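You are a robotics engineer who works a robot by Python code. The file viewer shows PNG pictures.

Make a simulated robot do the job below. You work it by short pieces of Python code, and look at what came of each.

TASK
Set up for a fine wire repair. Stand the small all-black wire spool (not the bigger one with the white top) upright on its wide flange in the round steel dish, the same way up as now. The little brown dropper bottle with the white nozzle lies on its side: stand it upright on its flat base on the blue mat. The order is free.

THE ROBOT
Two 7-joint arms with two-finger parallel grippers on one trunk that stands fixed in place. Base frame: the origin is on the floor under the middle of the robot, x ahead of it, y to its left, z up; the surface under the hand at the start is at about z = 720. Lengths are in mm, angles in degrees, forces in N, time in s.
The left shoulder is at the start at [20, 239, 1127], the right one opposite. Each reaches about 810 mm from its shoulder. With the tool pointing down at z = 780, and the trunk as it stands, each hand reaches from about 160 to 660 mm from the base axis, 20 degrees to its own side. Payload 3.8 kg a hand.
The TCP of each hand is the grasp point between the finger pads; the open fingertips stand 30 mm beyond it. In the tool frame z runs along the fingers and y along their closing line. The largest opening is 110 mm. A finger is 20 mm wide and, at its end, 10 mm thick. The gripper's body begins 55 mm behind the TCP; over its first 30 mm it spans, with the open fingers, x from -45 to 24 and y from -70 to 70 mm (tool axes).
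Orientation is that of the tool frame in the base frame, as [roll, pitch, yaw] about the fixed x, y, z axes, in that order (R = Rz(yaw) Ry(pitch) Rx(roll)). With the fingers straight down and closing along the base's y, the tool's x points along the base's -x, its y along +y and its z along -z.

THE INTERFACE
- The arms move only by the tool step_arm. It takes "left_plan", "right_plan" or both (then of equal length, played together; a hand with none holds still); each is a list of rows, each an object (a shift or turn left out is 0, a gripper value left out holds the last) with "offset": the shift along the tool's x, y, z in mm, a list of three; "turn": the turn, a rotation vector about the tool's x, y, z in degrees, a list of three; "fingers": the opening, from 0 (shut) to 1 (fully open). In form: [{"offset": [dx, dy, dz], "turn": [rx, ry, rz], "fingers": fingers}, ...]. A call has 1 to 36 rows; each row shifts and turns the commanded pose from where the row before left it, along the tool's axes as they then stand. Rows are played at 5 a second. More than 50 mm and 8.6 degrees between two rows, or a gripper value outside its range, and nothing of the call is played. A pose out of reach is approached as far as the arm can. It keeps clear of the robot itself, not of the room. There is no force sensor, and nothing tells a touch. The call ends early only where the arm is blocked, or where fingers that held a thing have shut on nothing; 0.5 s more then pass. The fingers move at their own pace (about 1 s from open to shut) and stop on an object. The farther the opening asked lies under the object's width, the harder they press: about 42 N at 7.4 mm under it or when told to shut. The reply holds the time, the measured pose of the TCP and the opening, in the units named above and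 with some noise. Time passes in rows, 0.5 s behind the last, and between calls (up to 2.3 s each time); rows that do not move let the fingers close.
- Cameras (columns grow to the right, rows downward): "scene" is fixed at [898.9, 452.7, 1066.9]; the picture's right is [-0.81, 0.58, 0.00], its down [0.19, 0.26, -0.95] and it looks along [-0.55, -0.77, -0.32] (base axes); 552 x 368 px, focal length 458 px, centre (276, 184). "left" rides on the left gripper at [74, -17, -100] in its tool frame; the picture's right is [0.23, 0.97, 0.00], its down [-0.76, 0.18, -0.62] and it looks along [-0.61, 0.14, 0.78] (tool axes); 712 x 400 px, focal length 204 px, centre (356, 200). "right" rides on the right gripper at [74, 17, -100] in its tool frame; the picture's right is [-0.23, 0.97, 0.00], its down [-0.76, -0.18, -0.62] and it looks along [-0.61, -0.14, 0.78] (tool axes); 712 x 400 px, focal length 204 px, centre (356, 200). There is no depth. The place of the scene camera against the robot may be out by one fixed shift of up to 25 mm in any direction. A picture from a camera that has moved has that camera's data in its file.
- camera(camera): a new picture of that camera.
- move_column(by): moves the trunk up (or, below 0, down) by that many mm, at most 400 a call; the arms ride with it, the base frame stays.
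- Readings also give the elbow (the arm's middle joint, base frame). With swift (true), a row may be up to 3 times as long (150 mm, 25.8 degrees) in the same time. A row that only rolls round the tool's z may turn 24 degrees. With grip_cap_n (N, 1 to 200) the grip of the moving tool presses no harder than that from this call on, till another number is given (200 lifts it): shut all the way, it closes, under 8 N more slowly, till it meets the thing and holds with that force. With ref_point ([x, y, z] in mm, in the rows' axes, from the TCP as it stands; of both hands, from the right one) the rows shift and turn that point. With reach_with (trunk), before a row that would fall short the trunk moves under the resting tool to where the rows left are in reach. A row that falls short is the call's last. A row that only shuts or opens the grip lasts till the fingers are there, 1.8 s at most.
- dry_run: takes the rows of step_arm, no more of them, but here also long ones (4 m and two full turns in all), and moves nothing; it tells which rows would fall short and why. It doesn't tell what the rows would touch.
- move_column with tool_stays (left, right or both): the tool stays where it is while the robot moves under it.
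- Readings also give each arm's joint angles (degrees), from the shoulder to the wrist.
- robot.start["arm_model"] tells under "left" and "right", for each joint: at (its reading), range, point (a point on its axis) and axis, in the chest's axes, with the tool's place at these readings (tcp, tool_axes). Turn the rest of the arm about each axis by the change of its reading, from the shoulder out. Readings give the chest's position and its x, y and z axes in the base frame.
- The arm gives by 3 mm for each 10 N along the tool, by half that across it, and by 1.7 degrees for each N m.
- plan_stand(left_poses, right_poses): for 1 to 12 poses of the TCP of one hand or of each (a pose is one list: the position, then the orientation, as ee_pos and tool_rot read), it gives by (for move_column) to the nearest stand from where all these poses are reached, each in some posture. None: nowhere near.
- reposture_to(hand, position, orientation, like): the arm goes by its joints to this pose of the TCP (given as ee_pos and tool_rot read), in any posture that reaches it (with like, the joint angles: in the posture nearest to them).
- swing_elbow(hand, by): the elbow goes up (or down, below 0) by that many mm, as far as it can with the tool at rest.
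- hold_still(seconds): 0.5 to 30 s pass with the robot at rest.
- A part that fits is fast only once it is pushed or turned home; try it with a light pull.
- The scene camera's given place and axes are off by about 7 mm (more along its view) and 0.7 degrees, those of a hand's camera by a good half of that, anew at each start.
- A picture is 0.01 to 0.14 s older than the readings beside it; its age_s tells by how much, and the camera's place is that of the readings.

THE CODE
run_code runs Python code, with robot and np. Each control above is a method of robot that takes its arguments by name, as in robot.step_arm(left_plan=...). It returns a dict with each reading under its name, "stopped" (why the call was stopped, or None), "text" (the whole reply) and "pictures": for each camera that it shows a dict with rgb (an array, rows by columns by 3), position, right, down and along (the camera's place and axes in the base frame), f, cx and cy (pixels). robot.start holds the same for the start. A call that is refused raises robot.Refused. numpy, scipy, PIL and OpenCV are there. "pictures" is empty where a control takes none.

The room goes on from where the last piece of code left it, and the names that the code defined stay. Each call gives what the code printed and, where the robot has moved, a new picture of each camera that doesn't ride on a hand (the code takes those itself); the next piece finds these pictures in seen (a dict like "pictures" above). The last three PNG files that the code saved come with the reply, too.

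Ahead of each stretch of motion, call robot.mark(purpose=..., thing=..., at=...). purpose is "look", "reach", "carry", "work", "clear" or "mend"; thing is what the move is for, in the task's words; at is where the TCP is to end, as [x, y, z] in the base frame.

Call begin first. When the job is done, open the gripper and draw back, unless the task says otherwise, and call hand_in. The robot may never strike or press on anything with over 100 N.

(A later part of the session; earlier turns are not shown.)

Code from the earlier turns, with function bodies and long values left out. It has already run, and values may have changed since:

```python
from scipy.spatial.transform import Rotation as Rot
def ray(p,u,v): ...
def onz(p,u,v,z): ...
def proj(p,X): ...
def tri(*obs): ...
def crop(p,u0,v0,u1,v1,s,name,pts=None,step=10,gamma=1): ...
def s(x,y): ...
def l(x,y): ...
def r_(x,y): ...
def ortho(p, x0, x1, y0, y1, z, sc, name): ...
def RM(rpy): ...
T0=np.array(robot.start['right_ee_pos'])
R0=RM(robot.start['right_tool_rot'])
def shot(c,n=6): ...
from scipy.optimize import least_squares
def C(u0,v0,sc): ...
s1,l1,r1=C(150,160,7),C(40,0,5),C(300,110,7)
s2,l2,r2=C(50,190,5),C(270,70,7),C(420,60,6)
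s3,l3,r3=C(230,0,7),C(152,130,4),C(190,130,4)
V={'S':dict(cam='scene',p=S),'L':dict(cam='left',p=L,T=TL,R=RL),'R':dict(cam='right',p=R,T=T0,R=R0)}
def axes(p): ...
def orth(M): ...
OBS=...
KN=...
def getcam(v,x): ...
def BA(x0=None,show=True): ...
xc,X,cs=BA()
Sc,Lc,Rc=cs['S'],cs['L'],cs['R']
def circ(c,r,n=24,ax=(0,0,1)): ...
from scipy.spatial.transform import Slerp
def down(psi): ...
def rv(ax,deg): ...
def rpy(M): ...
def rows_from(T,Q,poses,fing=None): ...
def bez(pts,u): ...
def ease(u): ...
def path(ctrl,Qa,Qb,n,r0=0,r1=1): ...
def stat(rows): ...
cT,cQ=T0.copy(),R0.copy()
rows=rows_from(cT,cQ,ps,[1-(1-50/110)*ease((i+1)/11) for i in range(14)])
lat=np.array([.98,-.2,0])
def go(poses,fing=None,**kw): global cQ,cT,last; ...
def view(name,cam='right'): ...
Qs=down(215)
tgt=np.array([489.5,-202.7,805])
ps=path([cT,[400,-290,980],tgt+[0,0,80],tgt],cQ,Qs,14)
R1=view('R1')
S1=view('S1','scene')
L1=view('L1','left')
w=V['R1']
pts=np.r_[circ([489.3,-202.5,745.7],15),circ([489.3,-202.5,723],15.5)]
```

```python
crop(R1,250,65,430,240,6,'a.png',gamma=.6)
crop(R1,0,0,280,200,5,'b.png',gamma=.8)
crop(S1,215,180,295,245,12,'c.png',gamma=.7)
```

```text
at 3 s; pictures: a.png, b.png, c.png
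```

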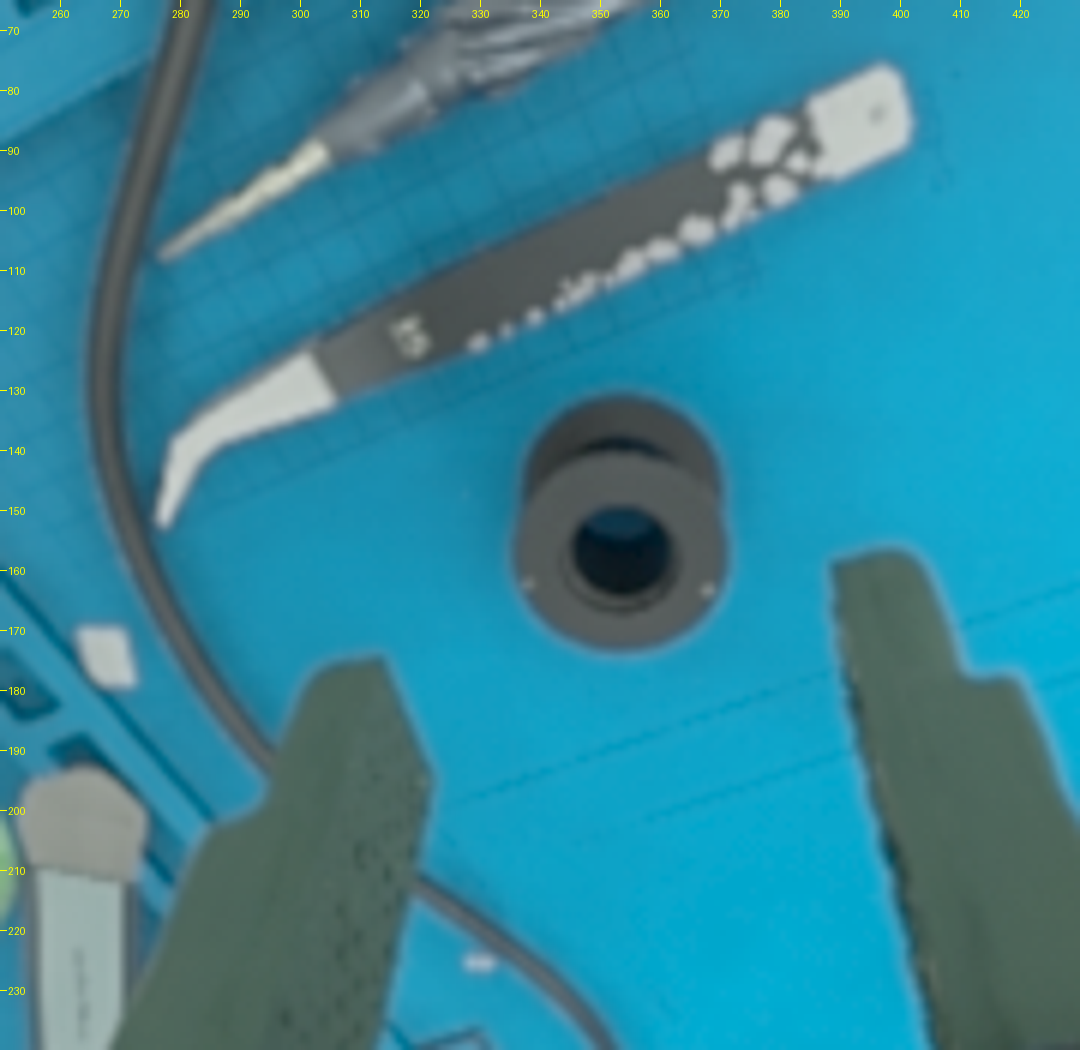

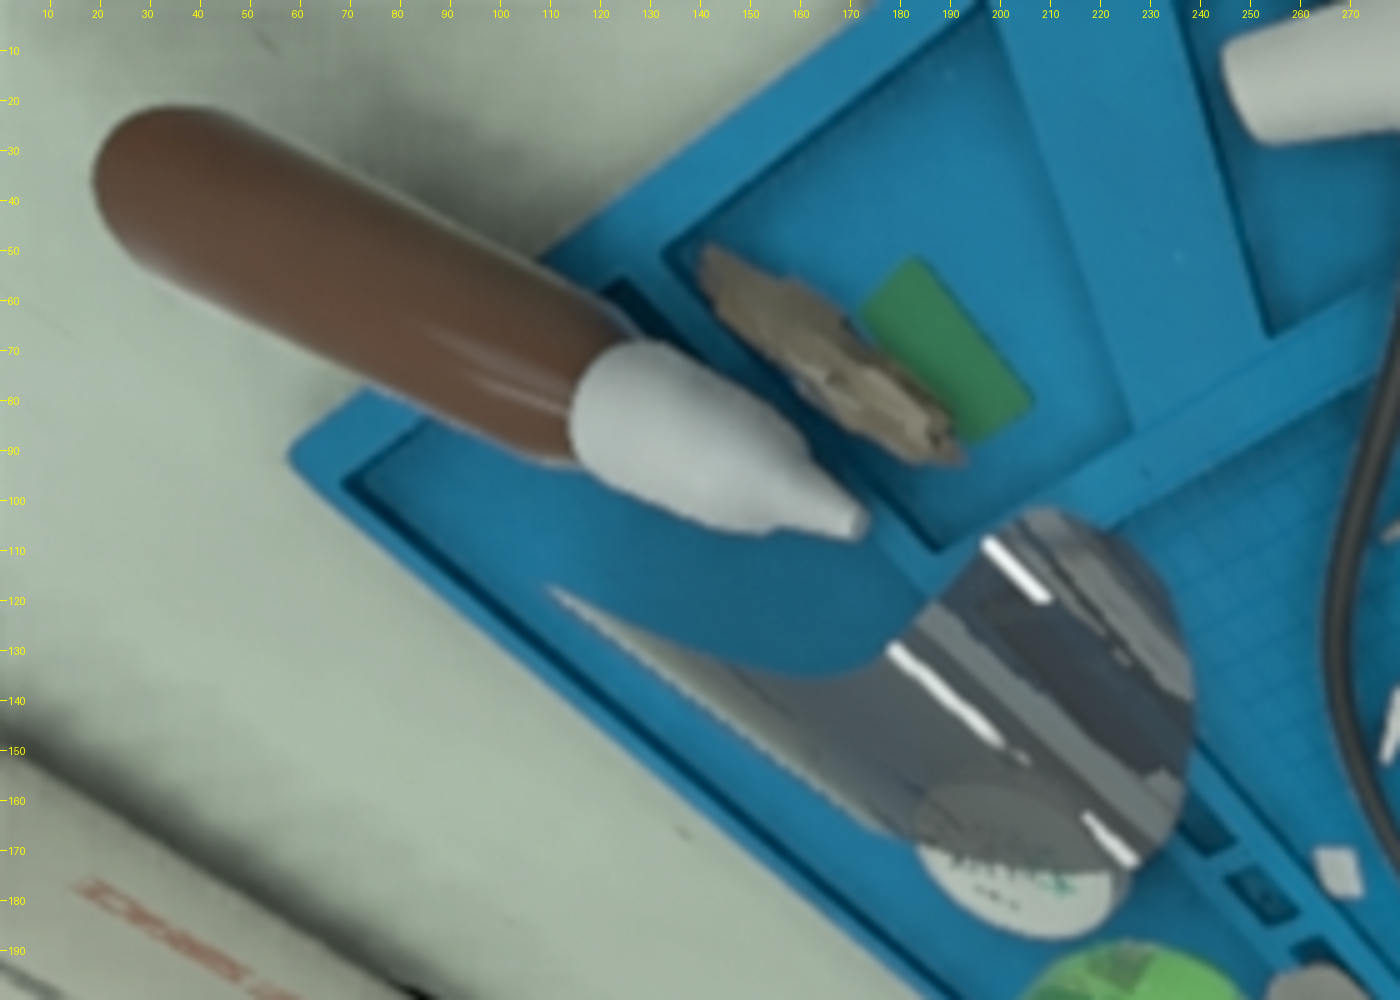

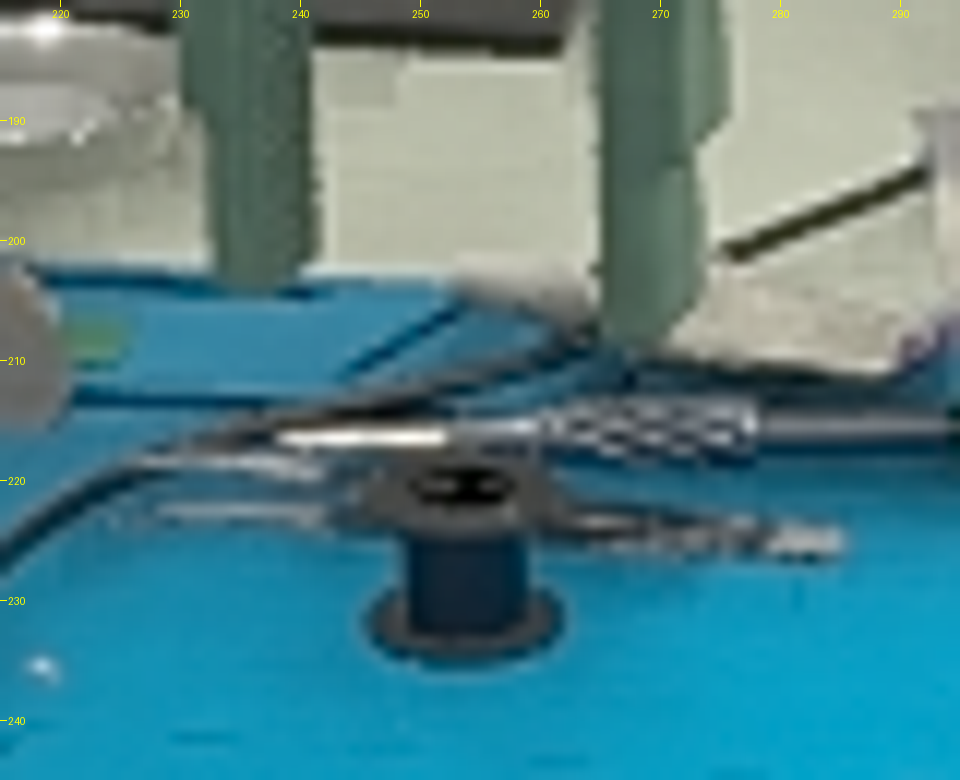

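```python
ra,rb,sa=C(250,65,6),C(0,0,5),C(215,180,12);l4,r4,s4=C(60,0,6),C(310,140,9),C(150,130,9)
OBS['sptop']['R1']=ra(621,553);OBS['sptop']['S']=sa(463,488)
OBS['wbit']['R1']=ra(107,657);OBS['speck']['R1']=ra(481,963);OBS['twz']['R1']=ra(860,122);OBS['twz']['S']=sa(806,541)
OBS['knife']['R1']=ra(84,822);OBS['cornerA']['R1']=rb(286,456);OBS['nozzle']['R1']=rb(860,522)
OBS['gsq']={'R1':rb(948,350),'L':l4(620,210),'R':r4(686,279)}
OBS['twz2']={'R1':ra(322,377),'L':l4(964,331),'R':r4(1057,243)}
KN+=[('R1',ra(385,655),'R1',[10,-25.4,30]),('R1',ra(436,778),'R1',[-10,-25.4,30]),('R1',ra(829,562),'R1',[10,25.4,30]),('S',sa(263,280),'R1',[0,-30.4,30]),('S',sa(650,332),'R1',[0,30.4,30])]
xc,X,cs=BA(xc)
Sc,Lc,Rc,R1=cs['S'],cs['L'],cs['R'],cs['R1']
zt=X['sptop'][2]
print([onz(R1,*ra(*q),zt) for q in[(513,553),(729,553),(621,452),(621,653)]])
print('bot',tri((Sc,*sa(465,622)),(R1,*ra(621,487))),[onz(R1,*ra(*q),723) for q in[(522,490),(721,490),(621,393)]])
print('film tip',tri((R1,*rb(545,587)),(Lc,*l4(430,380)),(Rc,*r4(520,510))))
print('rock a',tri((R1,*rb(705,245)),(Lc,*l4(490,168)),(Rc,*r4(572,300))))
print('rock b',tri((R1,*rb(962,462)),(Lc,*l4(641,277)),(Rc,*r4(699,325))))
```

```text
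[[2.04, -7.2, 13.97, -0.1, -0.09, 0.14], [-2.71, -2.43, 2.39, 0.44, -0.28, 0.27], [0.24, 1.85, 6.59, 0.66, -0.0, -0.11]] 115.13868592911695
sd [4.1 3.  3.  0.3 0.2 0.2 0.8 0.7 0.8 0.2 0.2 0.1 0.6 0.5 0.8 0.2 0.1 0.2
 1.1 0.9 1.5]
dot1 [544.  -65.5 724.7] {'S': [-0.0, 0.1], 'L': [-0.2, -0.1], 'R': [0.1, 0.0]}
dot2 [556.7 -30.2 724.8] {'S': [-0.1, 0.1], 'L': [-0.2, -0.0], 'R': [0.2, -0.1]}
dot3 [599.6 -52.4 724.8] {'S': [-0.1, -0.1], 'L': [0.1, 0.0], 'R': [-0.0, -0.2]}
pink [ 539.8 -107.9  725.8] {'S': [-0.2, -0.0], 'L': [0.1, -0.2], 'R': [0.1, 0.0]}
wsq [ 530.2 -100.   726.3] {'S': [0.1, 0.1], 'L': [-0.2, -0.0], 'R': [0.1, 0.1]}
usb [515.6 -86.4 727.2] {'S': [-0.2, -0.0], 'L': [0.1, -0.1], 'R': [0.1, -0.1]}
yel [622.5  11.6 726.9] {'S': [0.1, -0.1], 'L': [0.5, 0.2], 'R': [-0.5, 0.0]}
wbit [ 547.5 -272.5  722. ] {'S': [0.1, 0.2], 'L': [-0.1, -0.1], 'R': [0.0, 0.1], 'R1': [-0.0, 0.1]}
twz [ 429.7 -193.6  723.8] {'S': [0.1, 0.2], 'L': [-0.4, 0.3], 'R': [-0.6, 0.7], 'R1': [0.5, -0.1]}
knife [ 581.6 -270.8  725.9] {'S': [-0.2, -0.1], 'L': [-0.0, -0.2], 'R': [-0.1, -0.1], 'R1': [0.1, 0.1]}
speck [ 551.6 -217.   727.5] {'S': [0.8, -0.2], 'L': [3.5, 2.9], 'R': [4.2, 1.1], 'R1': [-10.8, -28.2]}
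cornerA [ 529.7 -429.9  725.2] {'L': [0.5, -0.2], 'R': [-0.1, 0.3], 'R1': [-0.1, 0.0]}
cornerB [ 317.  -216.   725.8] {'S': [-0.8, 0.0], 'R': [0.2, -0.3]}
green [ 388.1 -198.3  731.7] {'S': [0.1, 0.0], 'R': [-0.0, 0.1]}
card [650.9 -62.9 725.9] {'S': [0.0, 0.0], 'L': [-0.0, 0.0]}
qr [785.1  -4.9 727.3] {'S': [0.0, 0.0], 'L': [-0.0, 0.0]}
screw [ 720.9 -115.2  722.4] {'S': [0.1, 0.1], 'L': [-0.1, 0.1]}
sptop [ 487.5 -203.3  743.8] {'S': [0.0, 0.5], 'L': [-0.8, -0.1], 'R1': [0.2, 0.2]}
nozzle [ 502. -343.  736.] {'L': [0.1, -0.3], 'R': [-0.1, -0.2], 'R1': [-0.1, 0.2]}
gsq [ 477.9 -337.4  721.8] {'R1': [-0.0, 0.2], 'L': [-0.1, -0.1], 'R': [-0.1, -0.6]}
twz2 [ 485.5 -249.1  727.8] {'R1': [0.1, -0.0], 'L': [-0.3, 0.3], 'R': [0.1, -0.3]}
[('R', [-0.1, -1.1]), ('R', [0.8, 0.1]), ('R', [-0.7, -0.3]), ('R', [-0.8, 1.2]), ('L', [0.3, 0.2]), ('L', [0.3, -0.0]), ('L', [-0.5, -0.1]), ('L', [0.2, 0.2]), ('S', [-0.1, -0.2]), ('S', [-0.0, -0.5]), ('S', [0.4, -0.7]), ('R1', [0.5, -0.9]), ('R1', [1.2, 1.0]), ('R1', [-1.0, -0.4]), ('S', [0.8, -0.5]), ('S', [-0.1, -0.8])]
[array([ 493.1, -217.3,  743.8]), array([ 481.8, -189.6,  743.8]), array([ 474. , -208.8,  743.8]), array([ 502.3, -197.5,  743.8])]
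bot (array([ 487.2, -203.8,  722.2]), [0.1, 0.1]) [array([ 492.9, -217.6,  723. ]), array([ 481.6, -189.6,  723. ]), array([ 473.5, -209.1,  723. ])]
film tip (array([ 528.8, -389.2,  737.5]), [1.6, 1.3, 0.5])
rock a (array([ 476. , -365.5,  725.2]), [0.6, 0.4, 1.0])
rock b (array([ 492.7, -336. ,  722.9]), [0.2, 0.3, 0.1])
at 3 s; pictures: none, as the robot has not moved
```

```python
del OBS['speck']['R1']
xc,X,cs=BA(xc,False);print(X['sptop'],X['gsq'],X['speck'])
robot.mark(purpose='reach',thing='small all-black wire spool',at=[487.5,-203.4,764.5])
tg=cT+[-0.2,-0.2,-41.5]
ps=path([cT,tg],cQ,cQ,5)
go(ps+[ps[-1]],[50/110,48/110,46/110,44/110,42/110,0],grip_cap_n=14)
R2=view('R2');S2=view('S2','scene')
crop(R2,250,90,450,270,5,'a.png',gamma=.6)
crop(S2,215,180,295,245,12,'c.png',gamma=.7)
```

```text
[[4.14, -5.51, 13.86, -0.06, -0.06, 0.17], [-2.67, -2.3, 2.45, 0.43, -0.33, 0.27], [0.21, 2.17, 6.46, 0.67, -0.11, -0.14]] 17.635846252233534
sd [4.  3.  2.9 0.2 0.2 0.2 0.8 0.7 0.8 0.2 0.2 0.1 0.6 0.5 0.8 0.2 0.1 0.2
 1.1 0.9 1.5]
[ 487.7 -203.3  743.5] [ 477.9 -337.9  721.5] [ 549.5 -225.5  722.6]
(6, np.float64(12.284282844350338), np.float64(0.0))
t: 5.8
left_ee_pos: [487.1, -12.5, 1046.8]
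left_tool_rot: [180.0, -0.1, -179.9]
left_grip_width: 109.9
left_joint angles: [94.5, 4.8, -75.7, 70.3, -90.7, 105.3, -114.1]
left_elbow: [341.1, 236.3, 1160.2]
right_ee_pos: [488.1, -203.8, 763.6]
right_tool_rot: [179.9, 0.0, -144.8]
right_grip_width: 29.5
right_joint angles: [59.8, 35.0, -74.5, 84.2, 66.1, -84.9, 11.7]
right_elbow: [268.7, -400.4, 992.6]
right joints allow a turn about the tool's z of: [220.0, -180.0]
trunk travel left (down, up): [-223.0, 347.0]
chest position: [-0.2, -0.1, 1126.0]
chest axes: [[1.0, 0.0, 0.0], [0.0, 1.0, 0.0], [0.0, 0.0, 1.0]]
cmd [ 489.3 -202.9  763.5] [-180.    0. -145.] stopped None
at 6 s; pictures: scene, a.png, c.png
```

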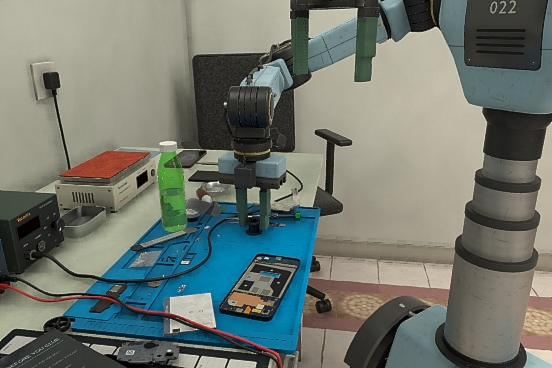

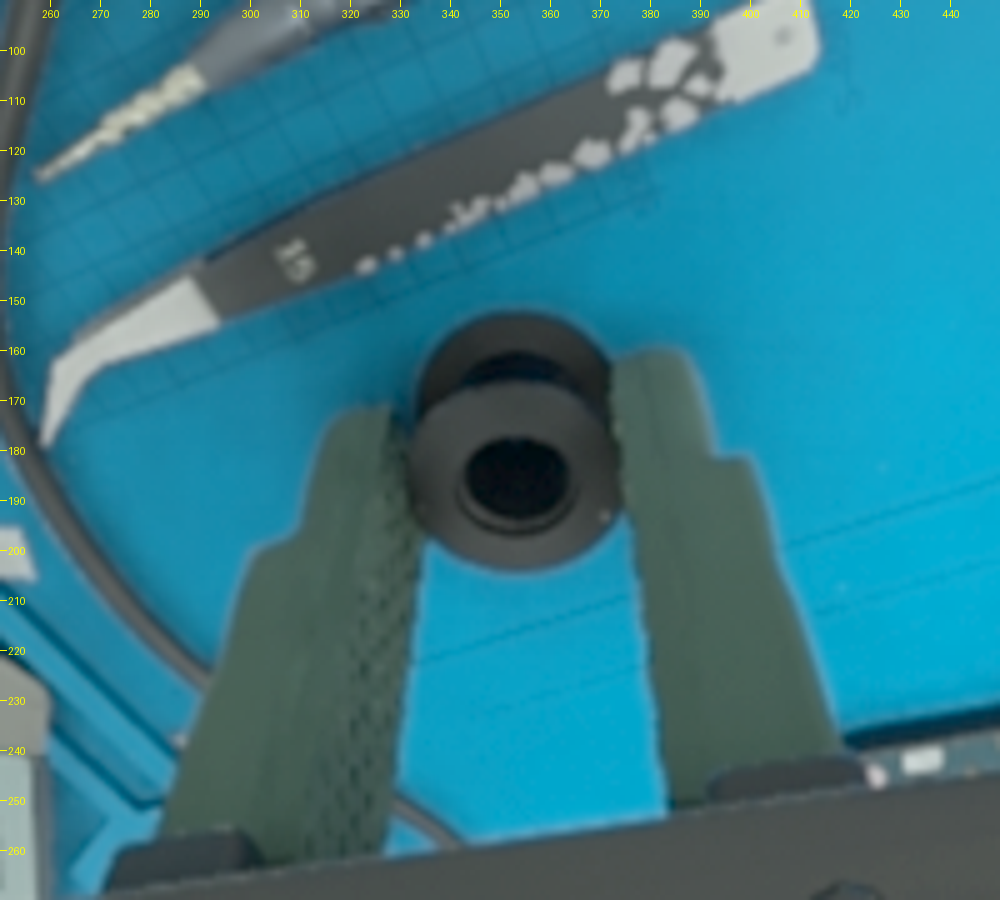

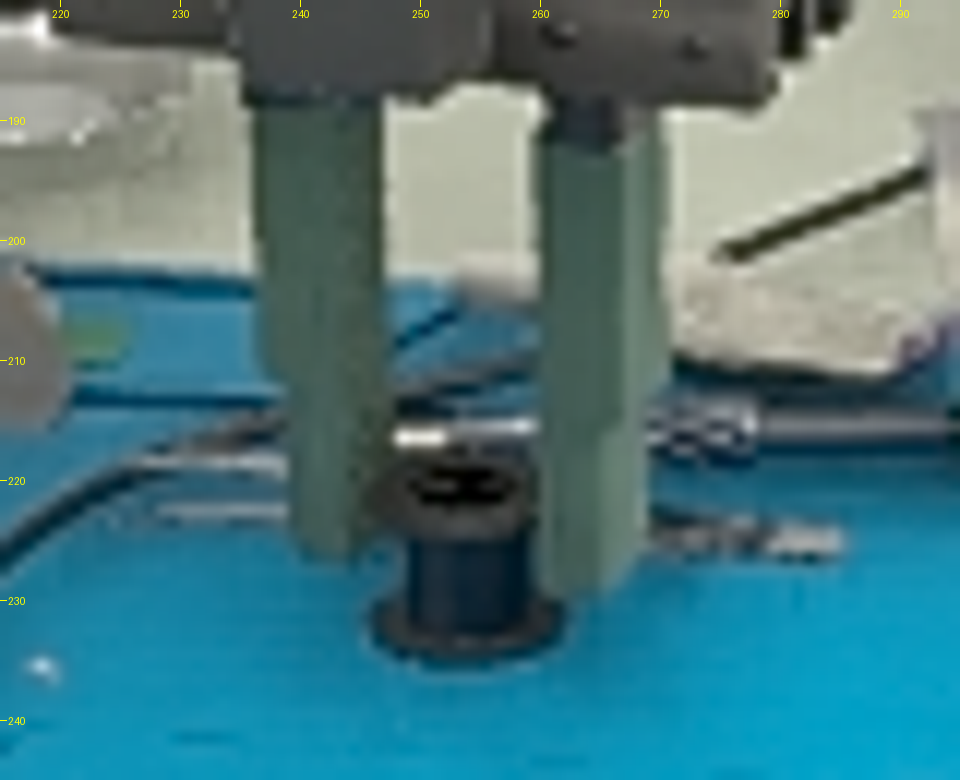

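```python
Sc,Lc,Rc=cs['S'],cs['L'],cs['R']
print('dish rim',tri((Sc,*s1(464,186)),(Rc,*r1(263,388))))
robot.mark(purpose='carry',thing='small all-black wire spool',at=[437,-438,763])
tg=np.array([438,-437.5,788])
ps=path([cT,cT+[0,0,85],tg+[0,10,65],tg],cQ,down(240),13,.1,.95)
go(ps)
R3=view('R3');S3=view('S3','scene')
crop(R3,0,0,712,330,2,'a.png',step=20,gamma=.8)
crop(R3,280,80,500,260,6,'b.png',gamma=.8)
crop(S3,180,145,260,220,12,'c.png',gamma=.8)
```

```text
dish rim (array([ 436.7, -437.9,  732.9]), [0.9, 0.9])
(13, np.float64(40.54375480884818), np.float64(3.3727))
t: 8.8
left_ee_pos: [487.2, -12.5, 1046.8]
left_tool_rot: [180.0, -0.1, -179.9]
left_grip_width: 109.9
left_joint angles: [94.5, 4.8, -75.7, 70.2, -90.7, 105.3, -114.1]
left_elbow: [341.1, 236.3, 1160.2]
right_ee_pos: [438.1, -437.7, 788.1]
right_tool_rot: [-179.9, 0.0, -120.0]
right_grip_width: 29.4
right_joint angles: [56.5, 65.5, -70.9, 88.7, 76.6, -78.0, -37.7]
right_elbow: [157.6, -520.5, 1047.9]
right joints allow a turn about the tool's z of: [210.0, -130.0]
trunk travel left (down, up): [-223.0, 347.0]
chest position: [-0.2, -0.1, 1125.8]
chest axes: [[1.0, 0.0, 0.0], [0.0, 1.0, 0.0], [0.0, 0.0, 1.0]]
cmd [ 438.  -437.5  788. ] [-180.    0. -120.] stopped None
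at 9 s; pictures: scene, a.png, b.png, c.png
```

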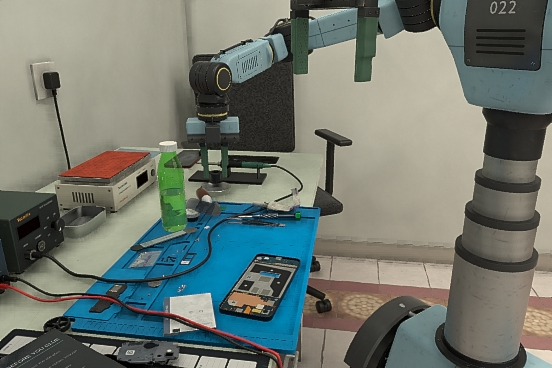

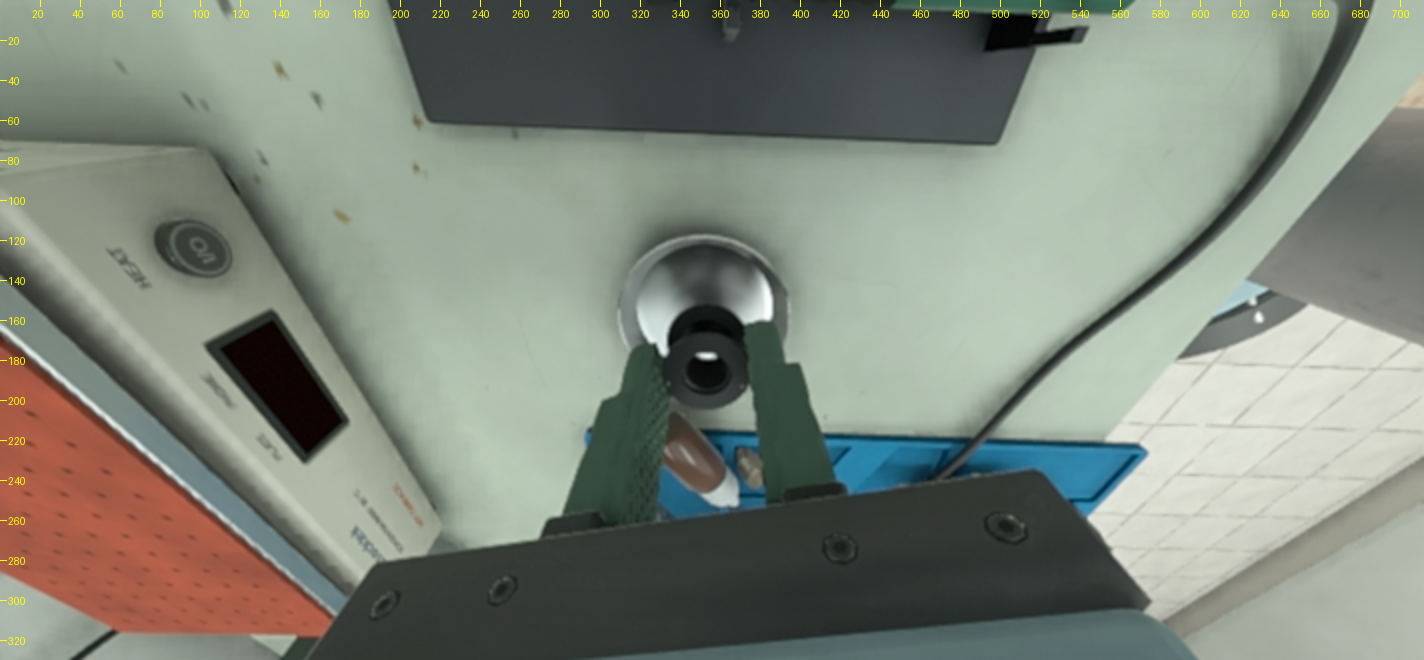

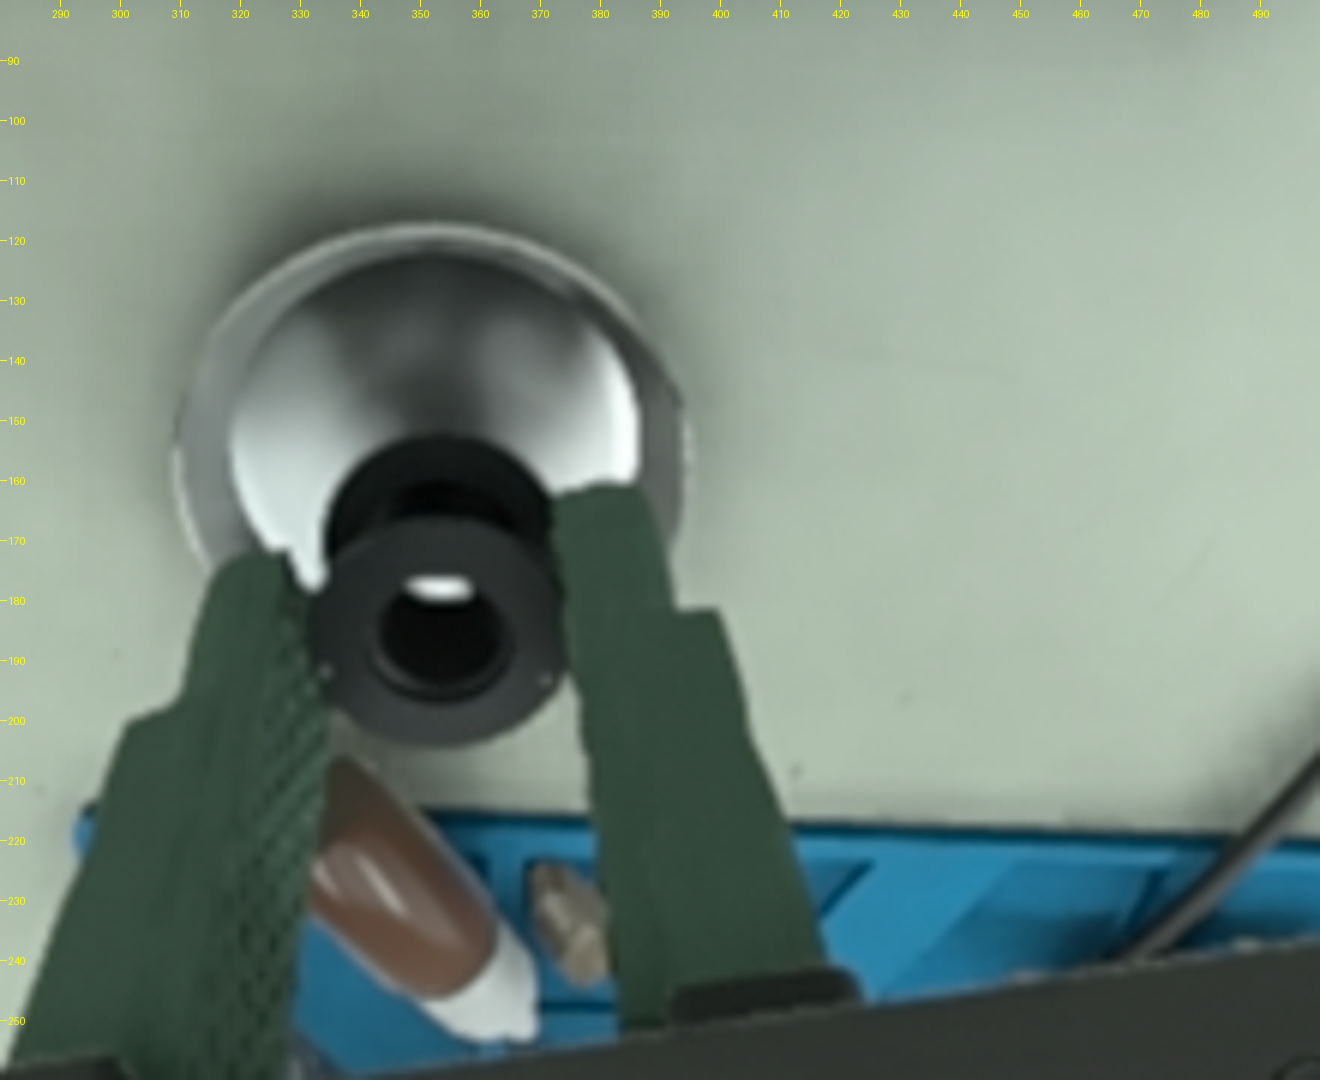

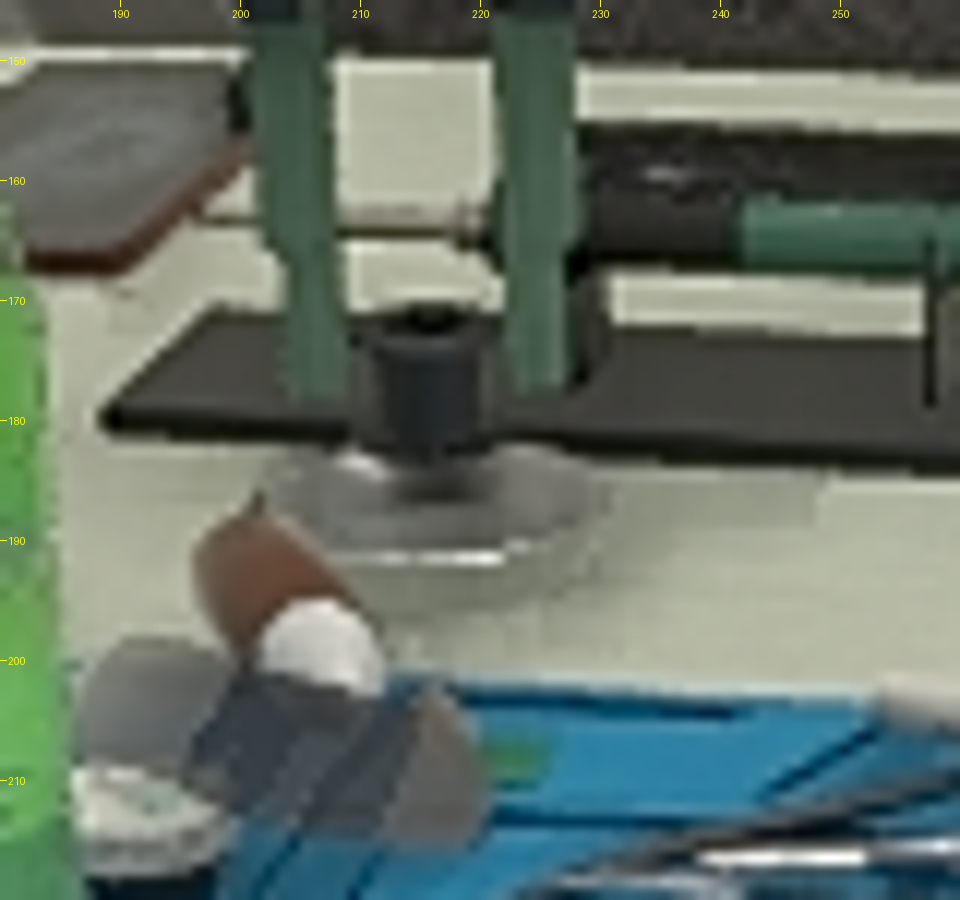

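```python
rc=C(280,80,6)
def fitcirc(obs,x0):
    def f(x): return [ (np.linalg.norm(onz(p,*uv,x[2])[:2]-x[:2])-x[3])*w for p,uv,w in obs]
    so=least_squares(f,x0);return so.x,so.fun.round(1)
floor=[(R3,rc(*q),1) for q in[(230,450),(640,435),(435,252),(246,510),(636,480),(625,370),(590,318),(290,305)]]+[(Rc,r4(*q),.5) for q in[(127,215),(372,220),(250,323),(165,293),(340,285)]]
print(fitcirc(floor,[437,-438,721,28]))
rim=[(R3,rc(*q),1) for q in[(172,470),(694,445),(432,221),(196,560),(215,325),(600,280),(683,400)]]+[(Rc,r4(*q),.5) for q in[(105,225),(388,240),(245,363),(240,98)]]+[(Sc,s4(*q),.15) for q in [(595,468),(575,558)]]
print(fitcirc(rim,[437,-438,733,33]))
print('stand corner',tri((R3,213.5,60.5),(Rc,294,180),(Sc,188.5,180)),tri((R3,499,71.5),(Rc,331.5,108.5),(Sc,*s4(1003,485))))
print('stain',tri((R3,171,108),(Rc,*r3(418,268))), tri((R3,140,34.5),(Rc,*r3(270,124))))
print(getcam('R2',xc)['position'],onz(getcam('R2',xc),250+517/5,90+312/5,722.5))
crop(Rc,240,130,360,230,9,'a.png')
crop(R3,40,0,280,140,5,'b.png')
```

```text
(array([ 438.7, -438.7,  724.4,   28.5]), array([ 0.1, -0. , -0.2, -0. , -0. ,  0. , -0.1, -0. ,  0.3,  0.6, -0.3,
        0.3, -0.5]))
(array([ 439.1, -438.6,  732.8,   34.8]), array([ 0.1,  0.2, -0. ,  0.3,  0. , -0.1, -0.1, -0.6, -0.6, -0.3,  0.8,
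        0.1, -0.1]))
stand corner (array([ 456. , -547.6,  723.5]), [1.9, 1.6, 0.4]) (array([ 326.5, -417.3,  723.5]), [0.6, 0.5, 0.5])
stain (array([ 455.3, -528.9,  792.1]), [0.2, 0.2]) (array([ 242.1, -352.1, 1120.9]), [1.3, 1.3])
[ 416.5 -231.   857.2] [ 474.6 -209.2  722.5]
at 9 s; pictures: a.png, b.png
```

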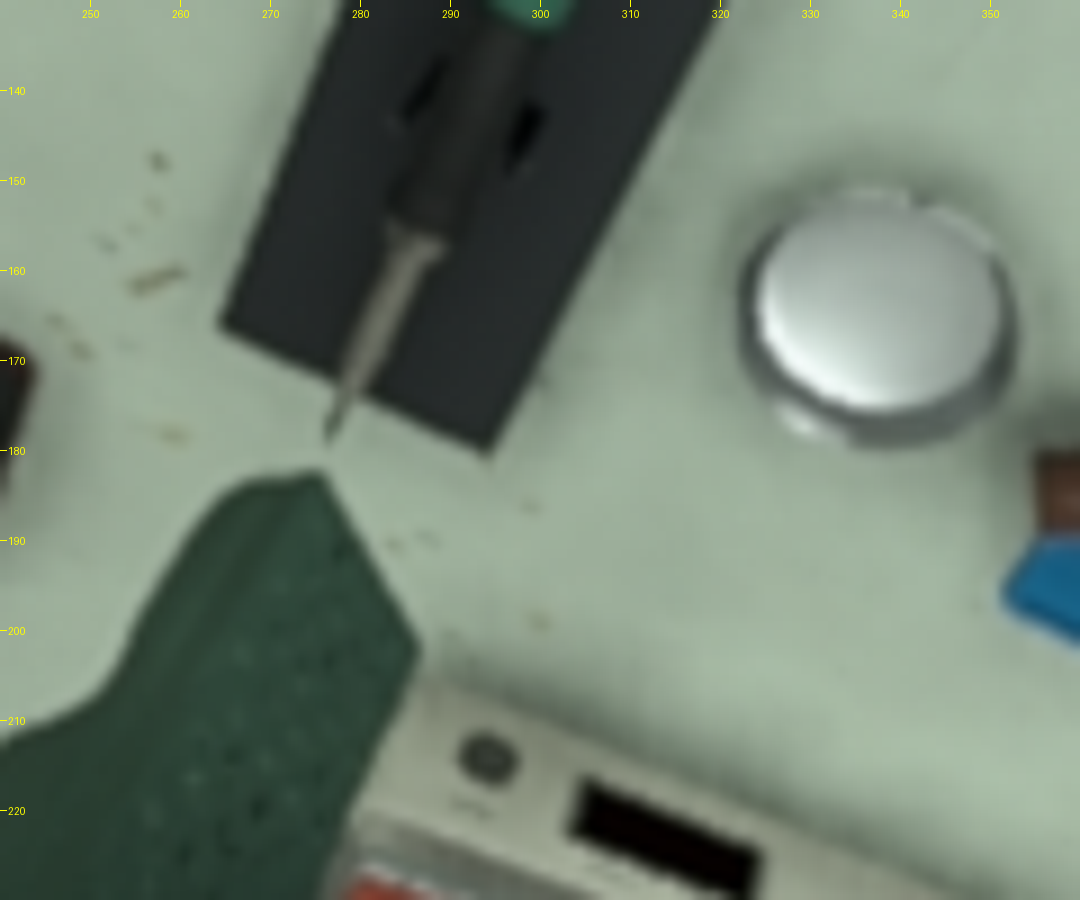

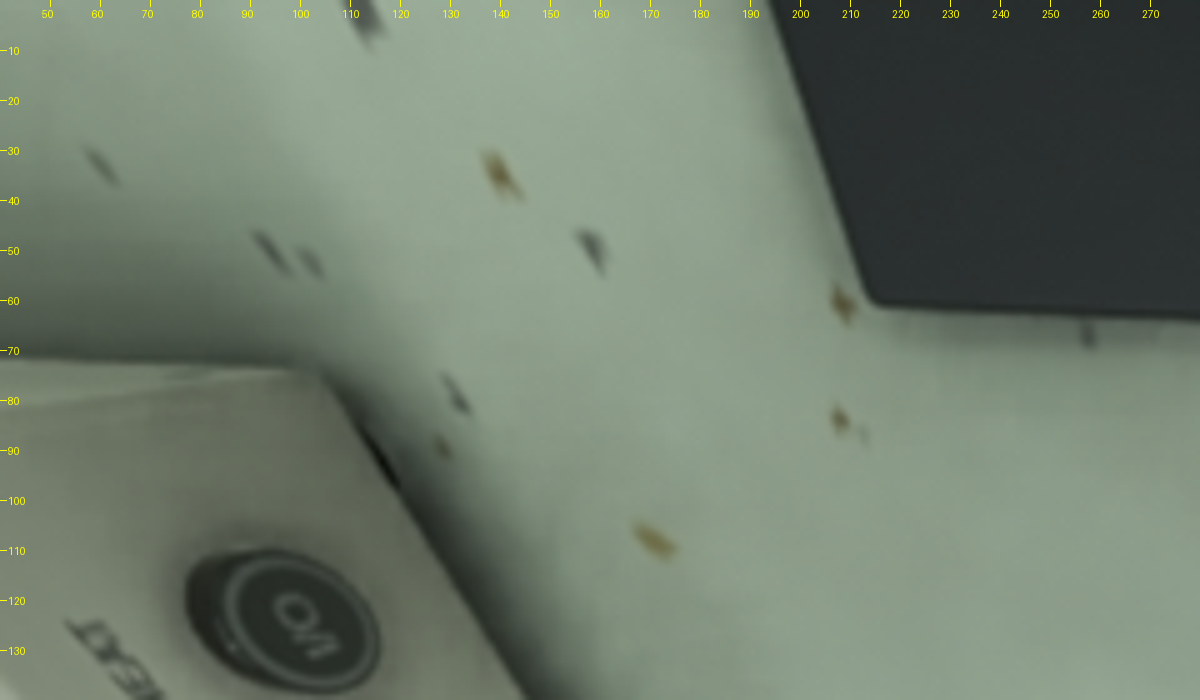

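```python
r5,rd=C(240,130,9),C(40,0,5)
OBS['st1']={'R':r5(540,622),'R3':rd(655,540)};OBS['st2']={'R':r5(531,506),'R3':rd(841,420)}
OBS['st3']={'R':r5(428,539),'R3':rd(592,248)};OBS['st4']={'R':r5(393,545),'R3':rd(499,174)}
OBS['stand1']={'R':r5(489,458),'R3':rd(871,305)}
OBS['cornerB']['R3']=(574,226);OBS['cornerA']['R3']=rc(70,822)
OBS['rocka']={'R1':rb(705,245),'L':l4(490,168),'R':r4(572,300)}
OBS['twz2']['R2']=(250+207/5,90+299/5)
OBS['twzdot']={'R1':ra(878,114),'R2':(250+783/5,90+35/5)}
xc,X,cs=BA(xc)
Sc,Lc,Rc,R1,R3=[cs[k] for k in('S','L','R','R1','R3')]
floor=[(R3,rc(*q),1) for q in[(230,450),(640,435),(435,252),(246,510),(636,480),(625,370),(590,318),(290,305)]]+[(Rc,r4(*q),.5) for q in[(127,215),(372,220),(250,323),(165,293),(340,285)]]
print(fitcirc(floor,[437,-438,721,28]))
```

```text
[[2.49, -3.75, 14.38, -0.11, -0.24, 0.13], [-2.75, -2.68, 2.35, 0.46, -0.15, 0.09], [0.42, 2.2, 6.91, 0.46, -0.04, -0.41]] 26.74719787856478
sd [4.  3.1 2.9 0.2 0.2 0.2 0.8 0.6 0.8 0.2 0.2 0.1 0.6 0.5 0.8 0.1 0.1 0.1
 1.  0.8 1.5]
dot1 [544.4 -65.4 723.4] {'S': [0.0, 0.1], 'L': [-0.1, -0.1], 'R': [0.1, 0.1]}
dot2 [557.  -30.  723.3] {'S': [-0.0, 0.1], 'L': [-0.2, -0.1], 'R': [0.2, 0.1]}
dot3 [600.1 -52.  723.4] {'S': [-0.1, -0.1], 'L': [0.2, -0.0], 'R': [-0.1, -0.1]}
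pink [ 540.3 -107.9  724.5] {'S': [-0.1, -0.0], 'L': [0.2, -0.2], 'R': [0.0, 0.1]}
wsq [ 530.7 -100.   725. ] {'S': [0.1, 0.1], 'L': [-0.1, -0.1], 'R': [0.1, 0.2]}
usb [515.9 -86.5 725.9] {'S': [-0.2, -0.0], 'L': [0.2, -0.2], 'R': [0.0, 0.0]}
yel [622.8  12.1 725.4] {'S': [0.1, -0.1], 'L': [0.5, 0.1], 'R': [-0.6, 0.2]}
wbit [ 548.8 -272.5  721.3] {'S': [0.1, 0.1], 'L': [0.0, 0.0], 'R': [0.1, 0.2], 'R1': [-0.1, -0.1]}
twz [ 430.2 -193.8  723. ] {'S': [0.2, 0.1], 'L': [-0.1, 0.2], 'R': [-0.4, 0.7], 'R1': [0.2, -0.1]}
knife [ 583.1 -270.7  725.3] {'S': [-0.2, -0.3], 'L': [0.1, -0.0], 'R': [-0.1, 0.0], 'R1': [0.1, -0.1]}
speck [ 550.2 -225.2  722.3] {'S': [-0.1, -0.0], 'L': [-0.0, -0.0], 'R': [0.1, -0.1]}
cornerA [ 532.  -431.4  724.6] {'L': [0.1, 0.1], 'R': [-0.4, 0.4], 'R1': [-0.2, 0.3], 'R3': [1.0, -0.4]}
cornerB [ 318.5 -216.4  724.1] {'S': [-1.2, 0.4], 'R': [0.4, 0.4], 'R3': [0.3, -0.3]}
green [ 388.5 -198.9  730.5] {'S': [0.0, 0.0], 'R': [-0.0, 0.0]}
card [651.8 -62.6 724.6] {'S': [0.0, 0.0], 'L': [-0.1, 0.0]}
qr [786.4  -3.9 726. ] {'S': [0.1, 0.0], 'L': [-0.1, 0.1]}
screw [ 722.2 -114.7  721.2] {'S': [0.1, 0.1], 'L': [-0.2, 0.2]}
sptop [ 488.2 -203.1  743.1] {'S': [0.2, 0.4], 'L': [-0.4, -0.1], 'R1': [0.1, 0.2]}
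nozzle [ 503.3 -343.3  735.6] {'L': [0.2, -0.2], 'R': [-0.1, -0.2], 'R1': [-0.1, 0.2]}
gsq [ 479.  -337.9  721.3] {'R1': [-0.0, 0.2], 'L': [-0.0, -0.1], 'R': [-0.1, -0.7]}
twz2 [ 486.2 -249.2  728.1] {'R1': [-0.2, 0.2], 'L': [-0.4, 0.3], 'R': [0.3, -0.1], 'R2': [0.2, -0.3]}
st1 [ 515.3 -558.6  717.2] {'R': [0.1, -0.3], 'R3': [-0.1, 0.0]}
st2 [ 477.7 -545.9  718.3] {'R': [-0.1, -0.2], 'R3': [-0.0, 0.1]}
st3 [ 471.4 -567.3  735.5] {'R': [-0.0, -0.2], 'R3': [-0.0, 0.0]}
st4 [ 447.1 -553.   776.2] {'R': [-0.0, -0.1], 'R3': [-0.0, 0.0]}
stand1 [ 455.5 -544.7  730.3] {'R': [0.1, 0.1], 'R3': [0.0, -0.0]}
rocka [ 476.9 -366.1  724.2] {'R1': [-0.1, 0.1], 'L': [0.0, 0.0], 'R': [0.0, -0.7]}
twzdot [ 429.9 -190.8  715.2] {'R1': [-0.7, 0.8], 'R2': [0.4, -0.4]}
[('R', [-0.4, -1.7]), ('R', [0.5, -0.5]), ('R', [-0.6, -0.0]), ('R', [-0.8, 1.4]), ('L', [0.4, 0.0]), ('L', [0.3, -0.2]), ('L', [-0.6, 0.2]), ('L', [0.0, 0.4]), ('S', [-0.7, -0.3]), ('S', [-0.0, -0.6]), ('S', [1.0, -0.7]), ('R1', [0.3, -1.3]), ('R1', [0.9, 0.6]), ('R1', [-1.0, -0.4]), ('S', [1.2, -1.0]), ('S', [0.2, -1.4])]
(array([ 438.8, -438.7,  725.7,   28.5]), array([-0.1, -0.1, -0. , -0.4, -0.2,  0. ,  0. , -0. ,  0.2,  0.7,  0.2,
        0.6, -0.1]))
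at 9 s; pictures: none, as the robot has not moved
```

```python
for k in('st3','st4','twzdot'): del OBS[k]
OBS['stand1']['S']=s4(343,449)
xc,X,cs=BA(xc,False);print({k:X[k] for k in('st1','st2','gsq','speck','sptop','stand1')})
Sc,Lc,Rc,R1,R3=[cs[k] for k in('S','L','R','R1','R3')]
floor=[(R3,rc(*q),1) for q in[(230,450),(640,435),(435,252),(246,510),(636,480),(625,370),(590,318),(290,305)]]+[(Rc,r4(*q),.3) for q in[(127,215),(372,220),(250,323),(165,293),(340,285)]]+[(Sc,s4(600,512),.3)]
print(fitcirc(floor,[437,-438,721,28]))
pts=np.r_[circ([439,-438.5,732.8],34.8,40),circ([439.5,-437.5,720],29,40)]
crop(Sc,190,175,240,205,22,'a.png',proj(Sc,pts));crop(Sc,190,175,240,205,22,'b.png')
crop(Lc,50,0,120,30,16,'c.png',proj(Lc,pts))
```

```text
[[2.18, -3.8, 14.26, -0.11, -0.26, 0.12], [-2.77, -2.74, 2.33, 0.46, -0.13, 0.1], [0.33, 2.14, 6.95, 0.48, -0.01, -0.39]] 24.61348393919199
sd [4.  2.6 2.8 0.2 0.2 0.2 0.8 0.6 0.8 0.2 0.1 0.1 0.6 0.5 0.7 0.1 0.1 0.1
 1.  0.8 1.4]
{'st1': array([ 515.9, -558.8,  716.3]), 'st2': array([ 478.3, -546.2,  717. ]), 'gsq': array([ 479. , -337.7,  721.3]), 'speck': array([ 550.1, -225. ,  722.4]), 'sptop': array([ 488.1, -203.1,  743.1]), 'stand1': array([ 458.6, -546.9,  723.7])}
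(array([ 439.6, -437.8,  722.6,   28.9]), array([-0. ,  0. , -0.2, -0.2,  0. ,  0.1,  0. , -0.1,  0.4,  0. ,  0.4,
        0.7, -0.2, -0.2]))
at 9 s; pictures: a.png, b.png, c.png
```

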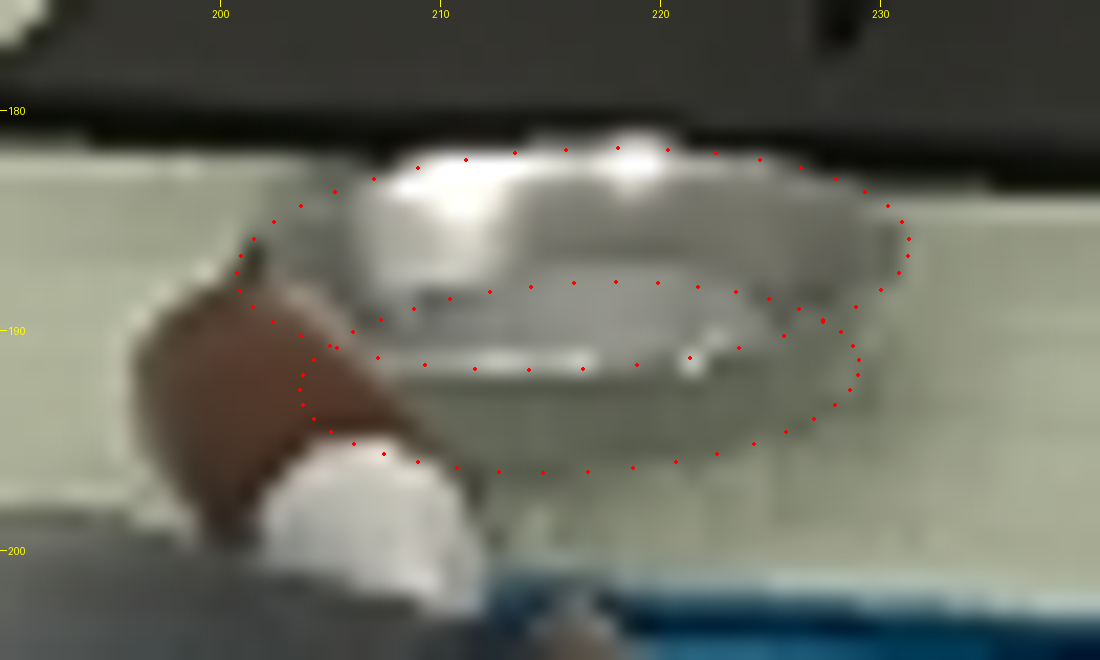

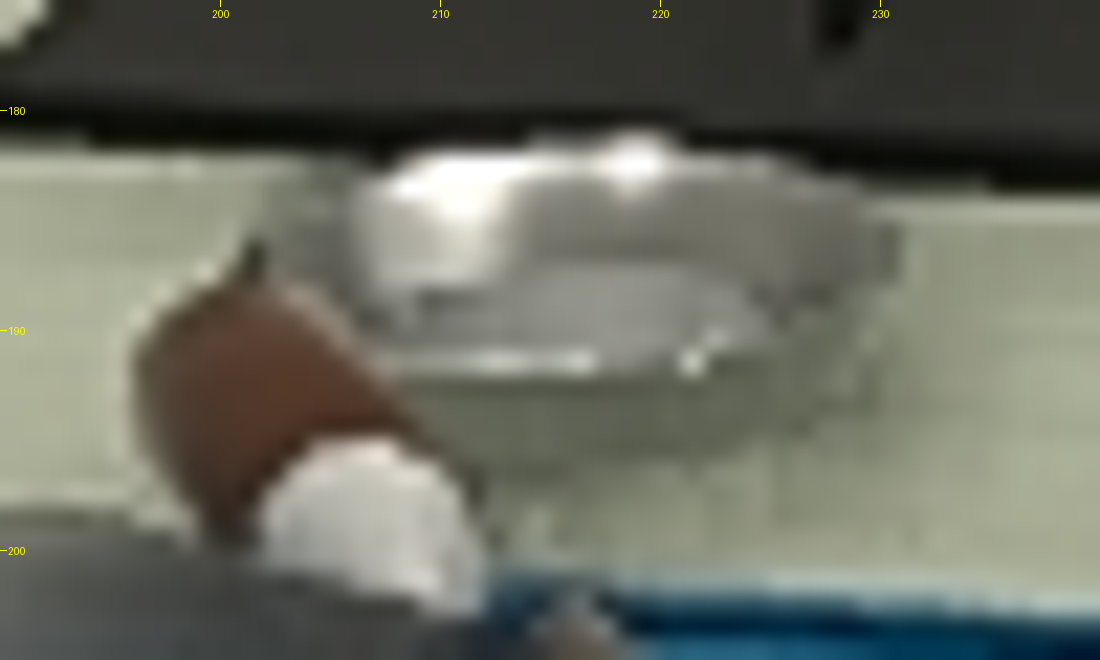

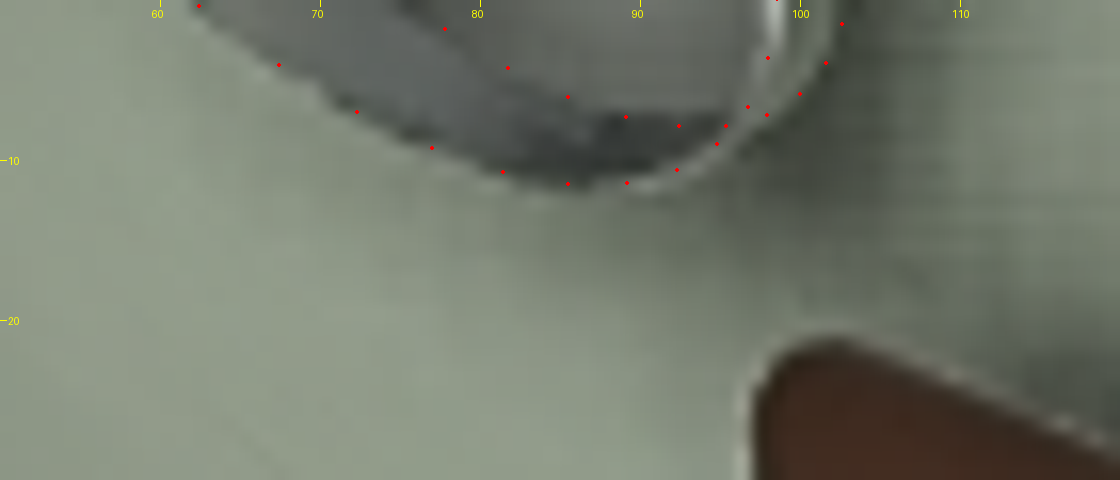

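```python
robot.mark(purpose='carry',thing='small all-black wire spool',at=[439,-438,763])
go(path([cT,np.array([439,-438,763.0])],cQ,cQ,5))
R4=view('R4');S4=view('S4','scene')
crop(R4,280,80,500,260,6,'b.png',gamma=.8)
crop(S4,180,145,260,220,12,'c.png',gamma=.8)
```

```text
(5, np.float64(7.407381453658236), np.float64(0.0))
t: 10.1
left_ee_pos: [486.7, -12.3, 1047.0]
left_tool_rot: [180.0, -0.1, -179.9]
left_grip_width: 109.9
left_joint angles: [94.5, 4.8, -75.7, 70.2, -90.7, 105.3, -114.1]
left_elbow: [341.1, 236.3, 1160.2]
right_ee_pos: [437.6, -436.5, 765.1]
right_tool_rot: [-179.8, 0.0, -120.0]
right_grip_width: 29.4
right_joint angles: [54.5, 63.9, -71.4, 86.1, 75.6, -75.4, -38.5]
right_elbow: [161.3, -517.3, 1040.0]
right joints allow a turn about the tool's z of: [210.0, -130.0]
trunk travel left (down, up): [-223.0, 347.0]
chest position: [-0.6, 0.2, 1125.8]
chest axes: [[1.0, 0.0, 0.0004], [0.0, 1.0, -0.0003], [-0.0004, 0.0003, 1.0]]
cmd [ 439. -438.  763.] [-180.    0. -120.] stopped None
at 10 s; pictures: scene, b.png, c.png
```

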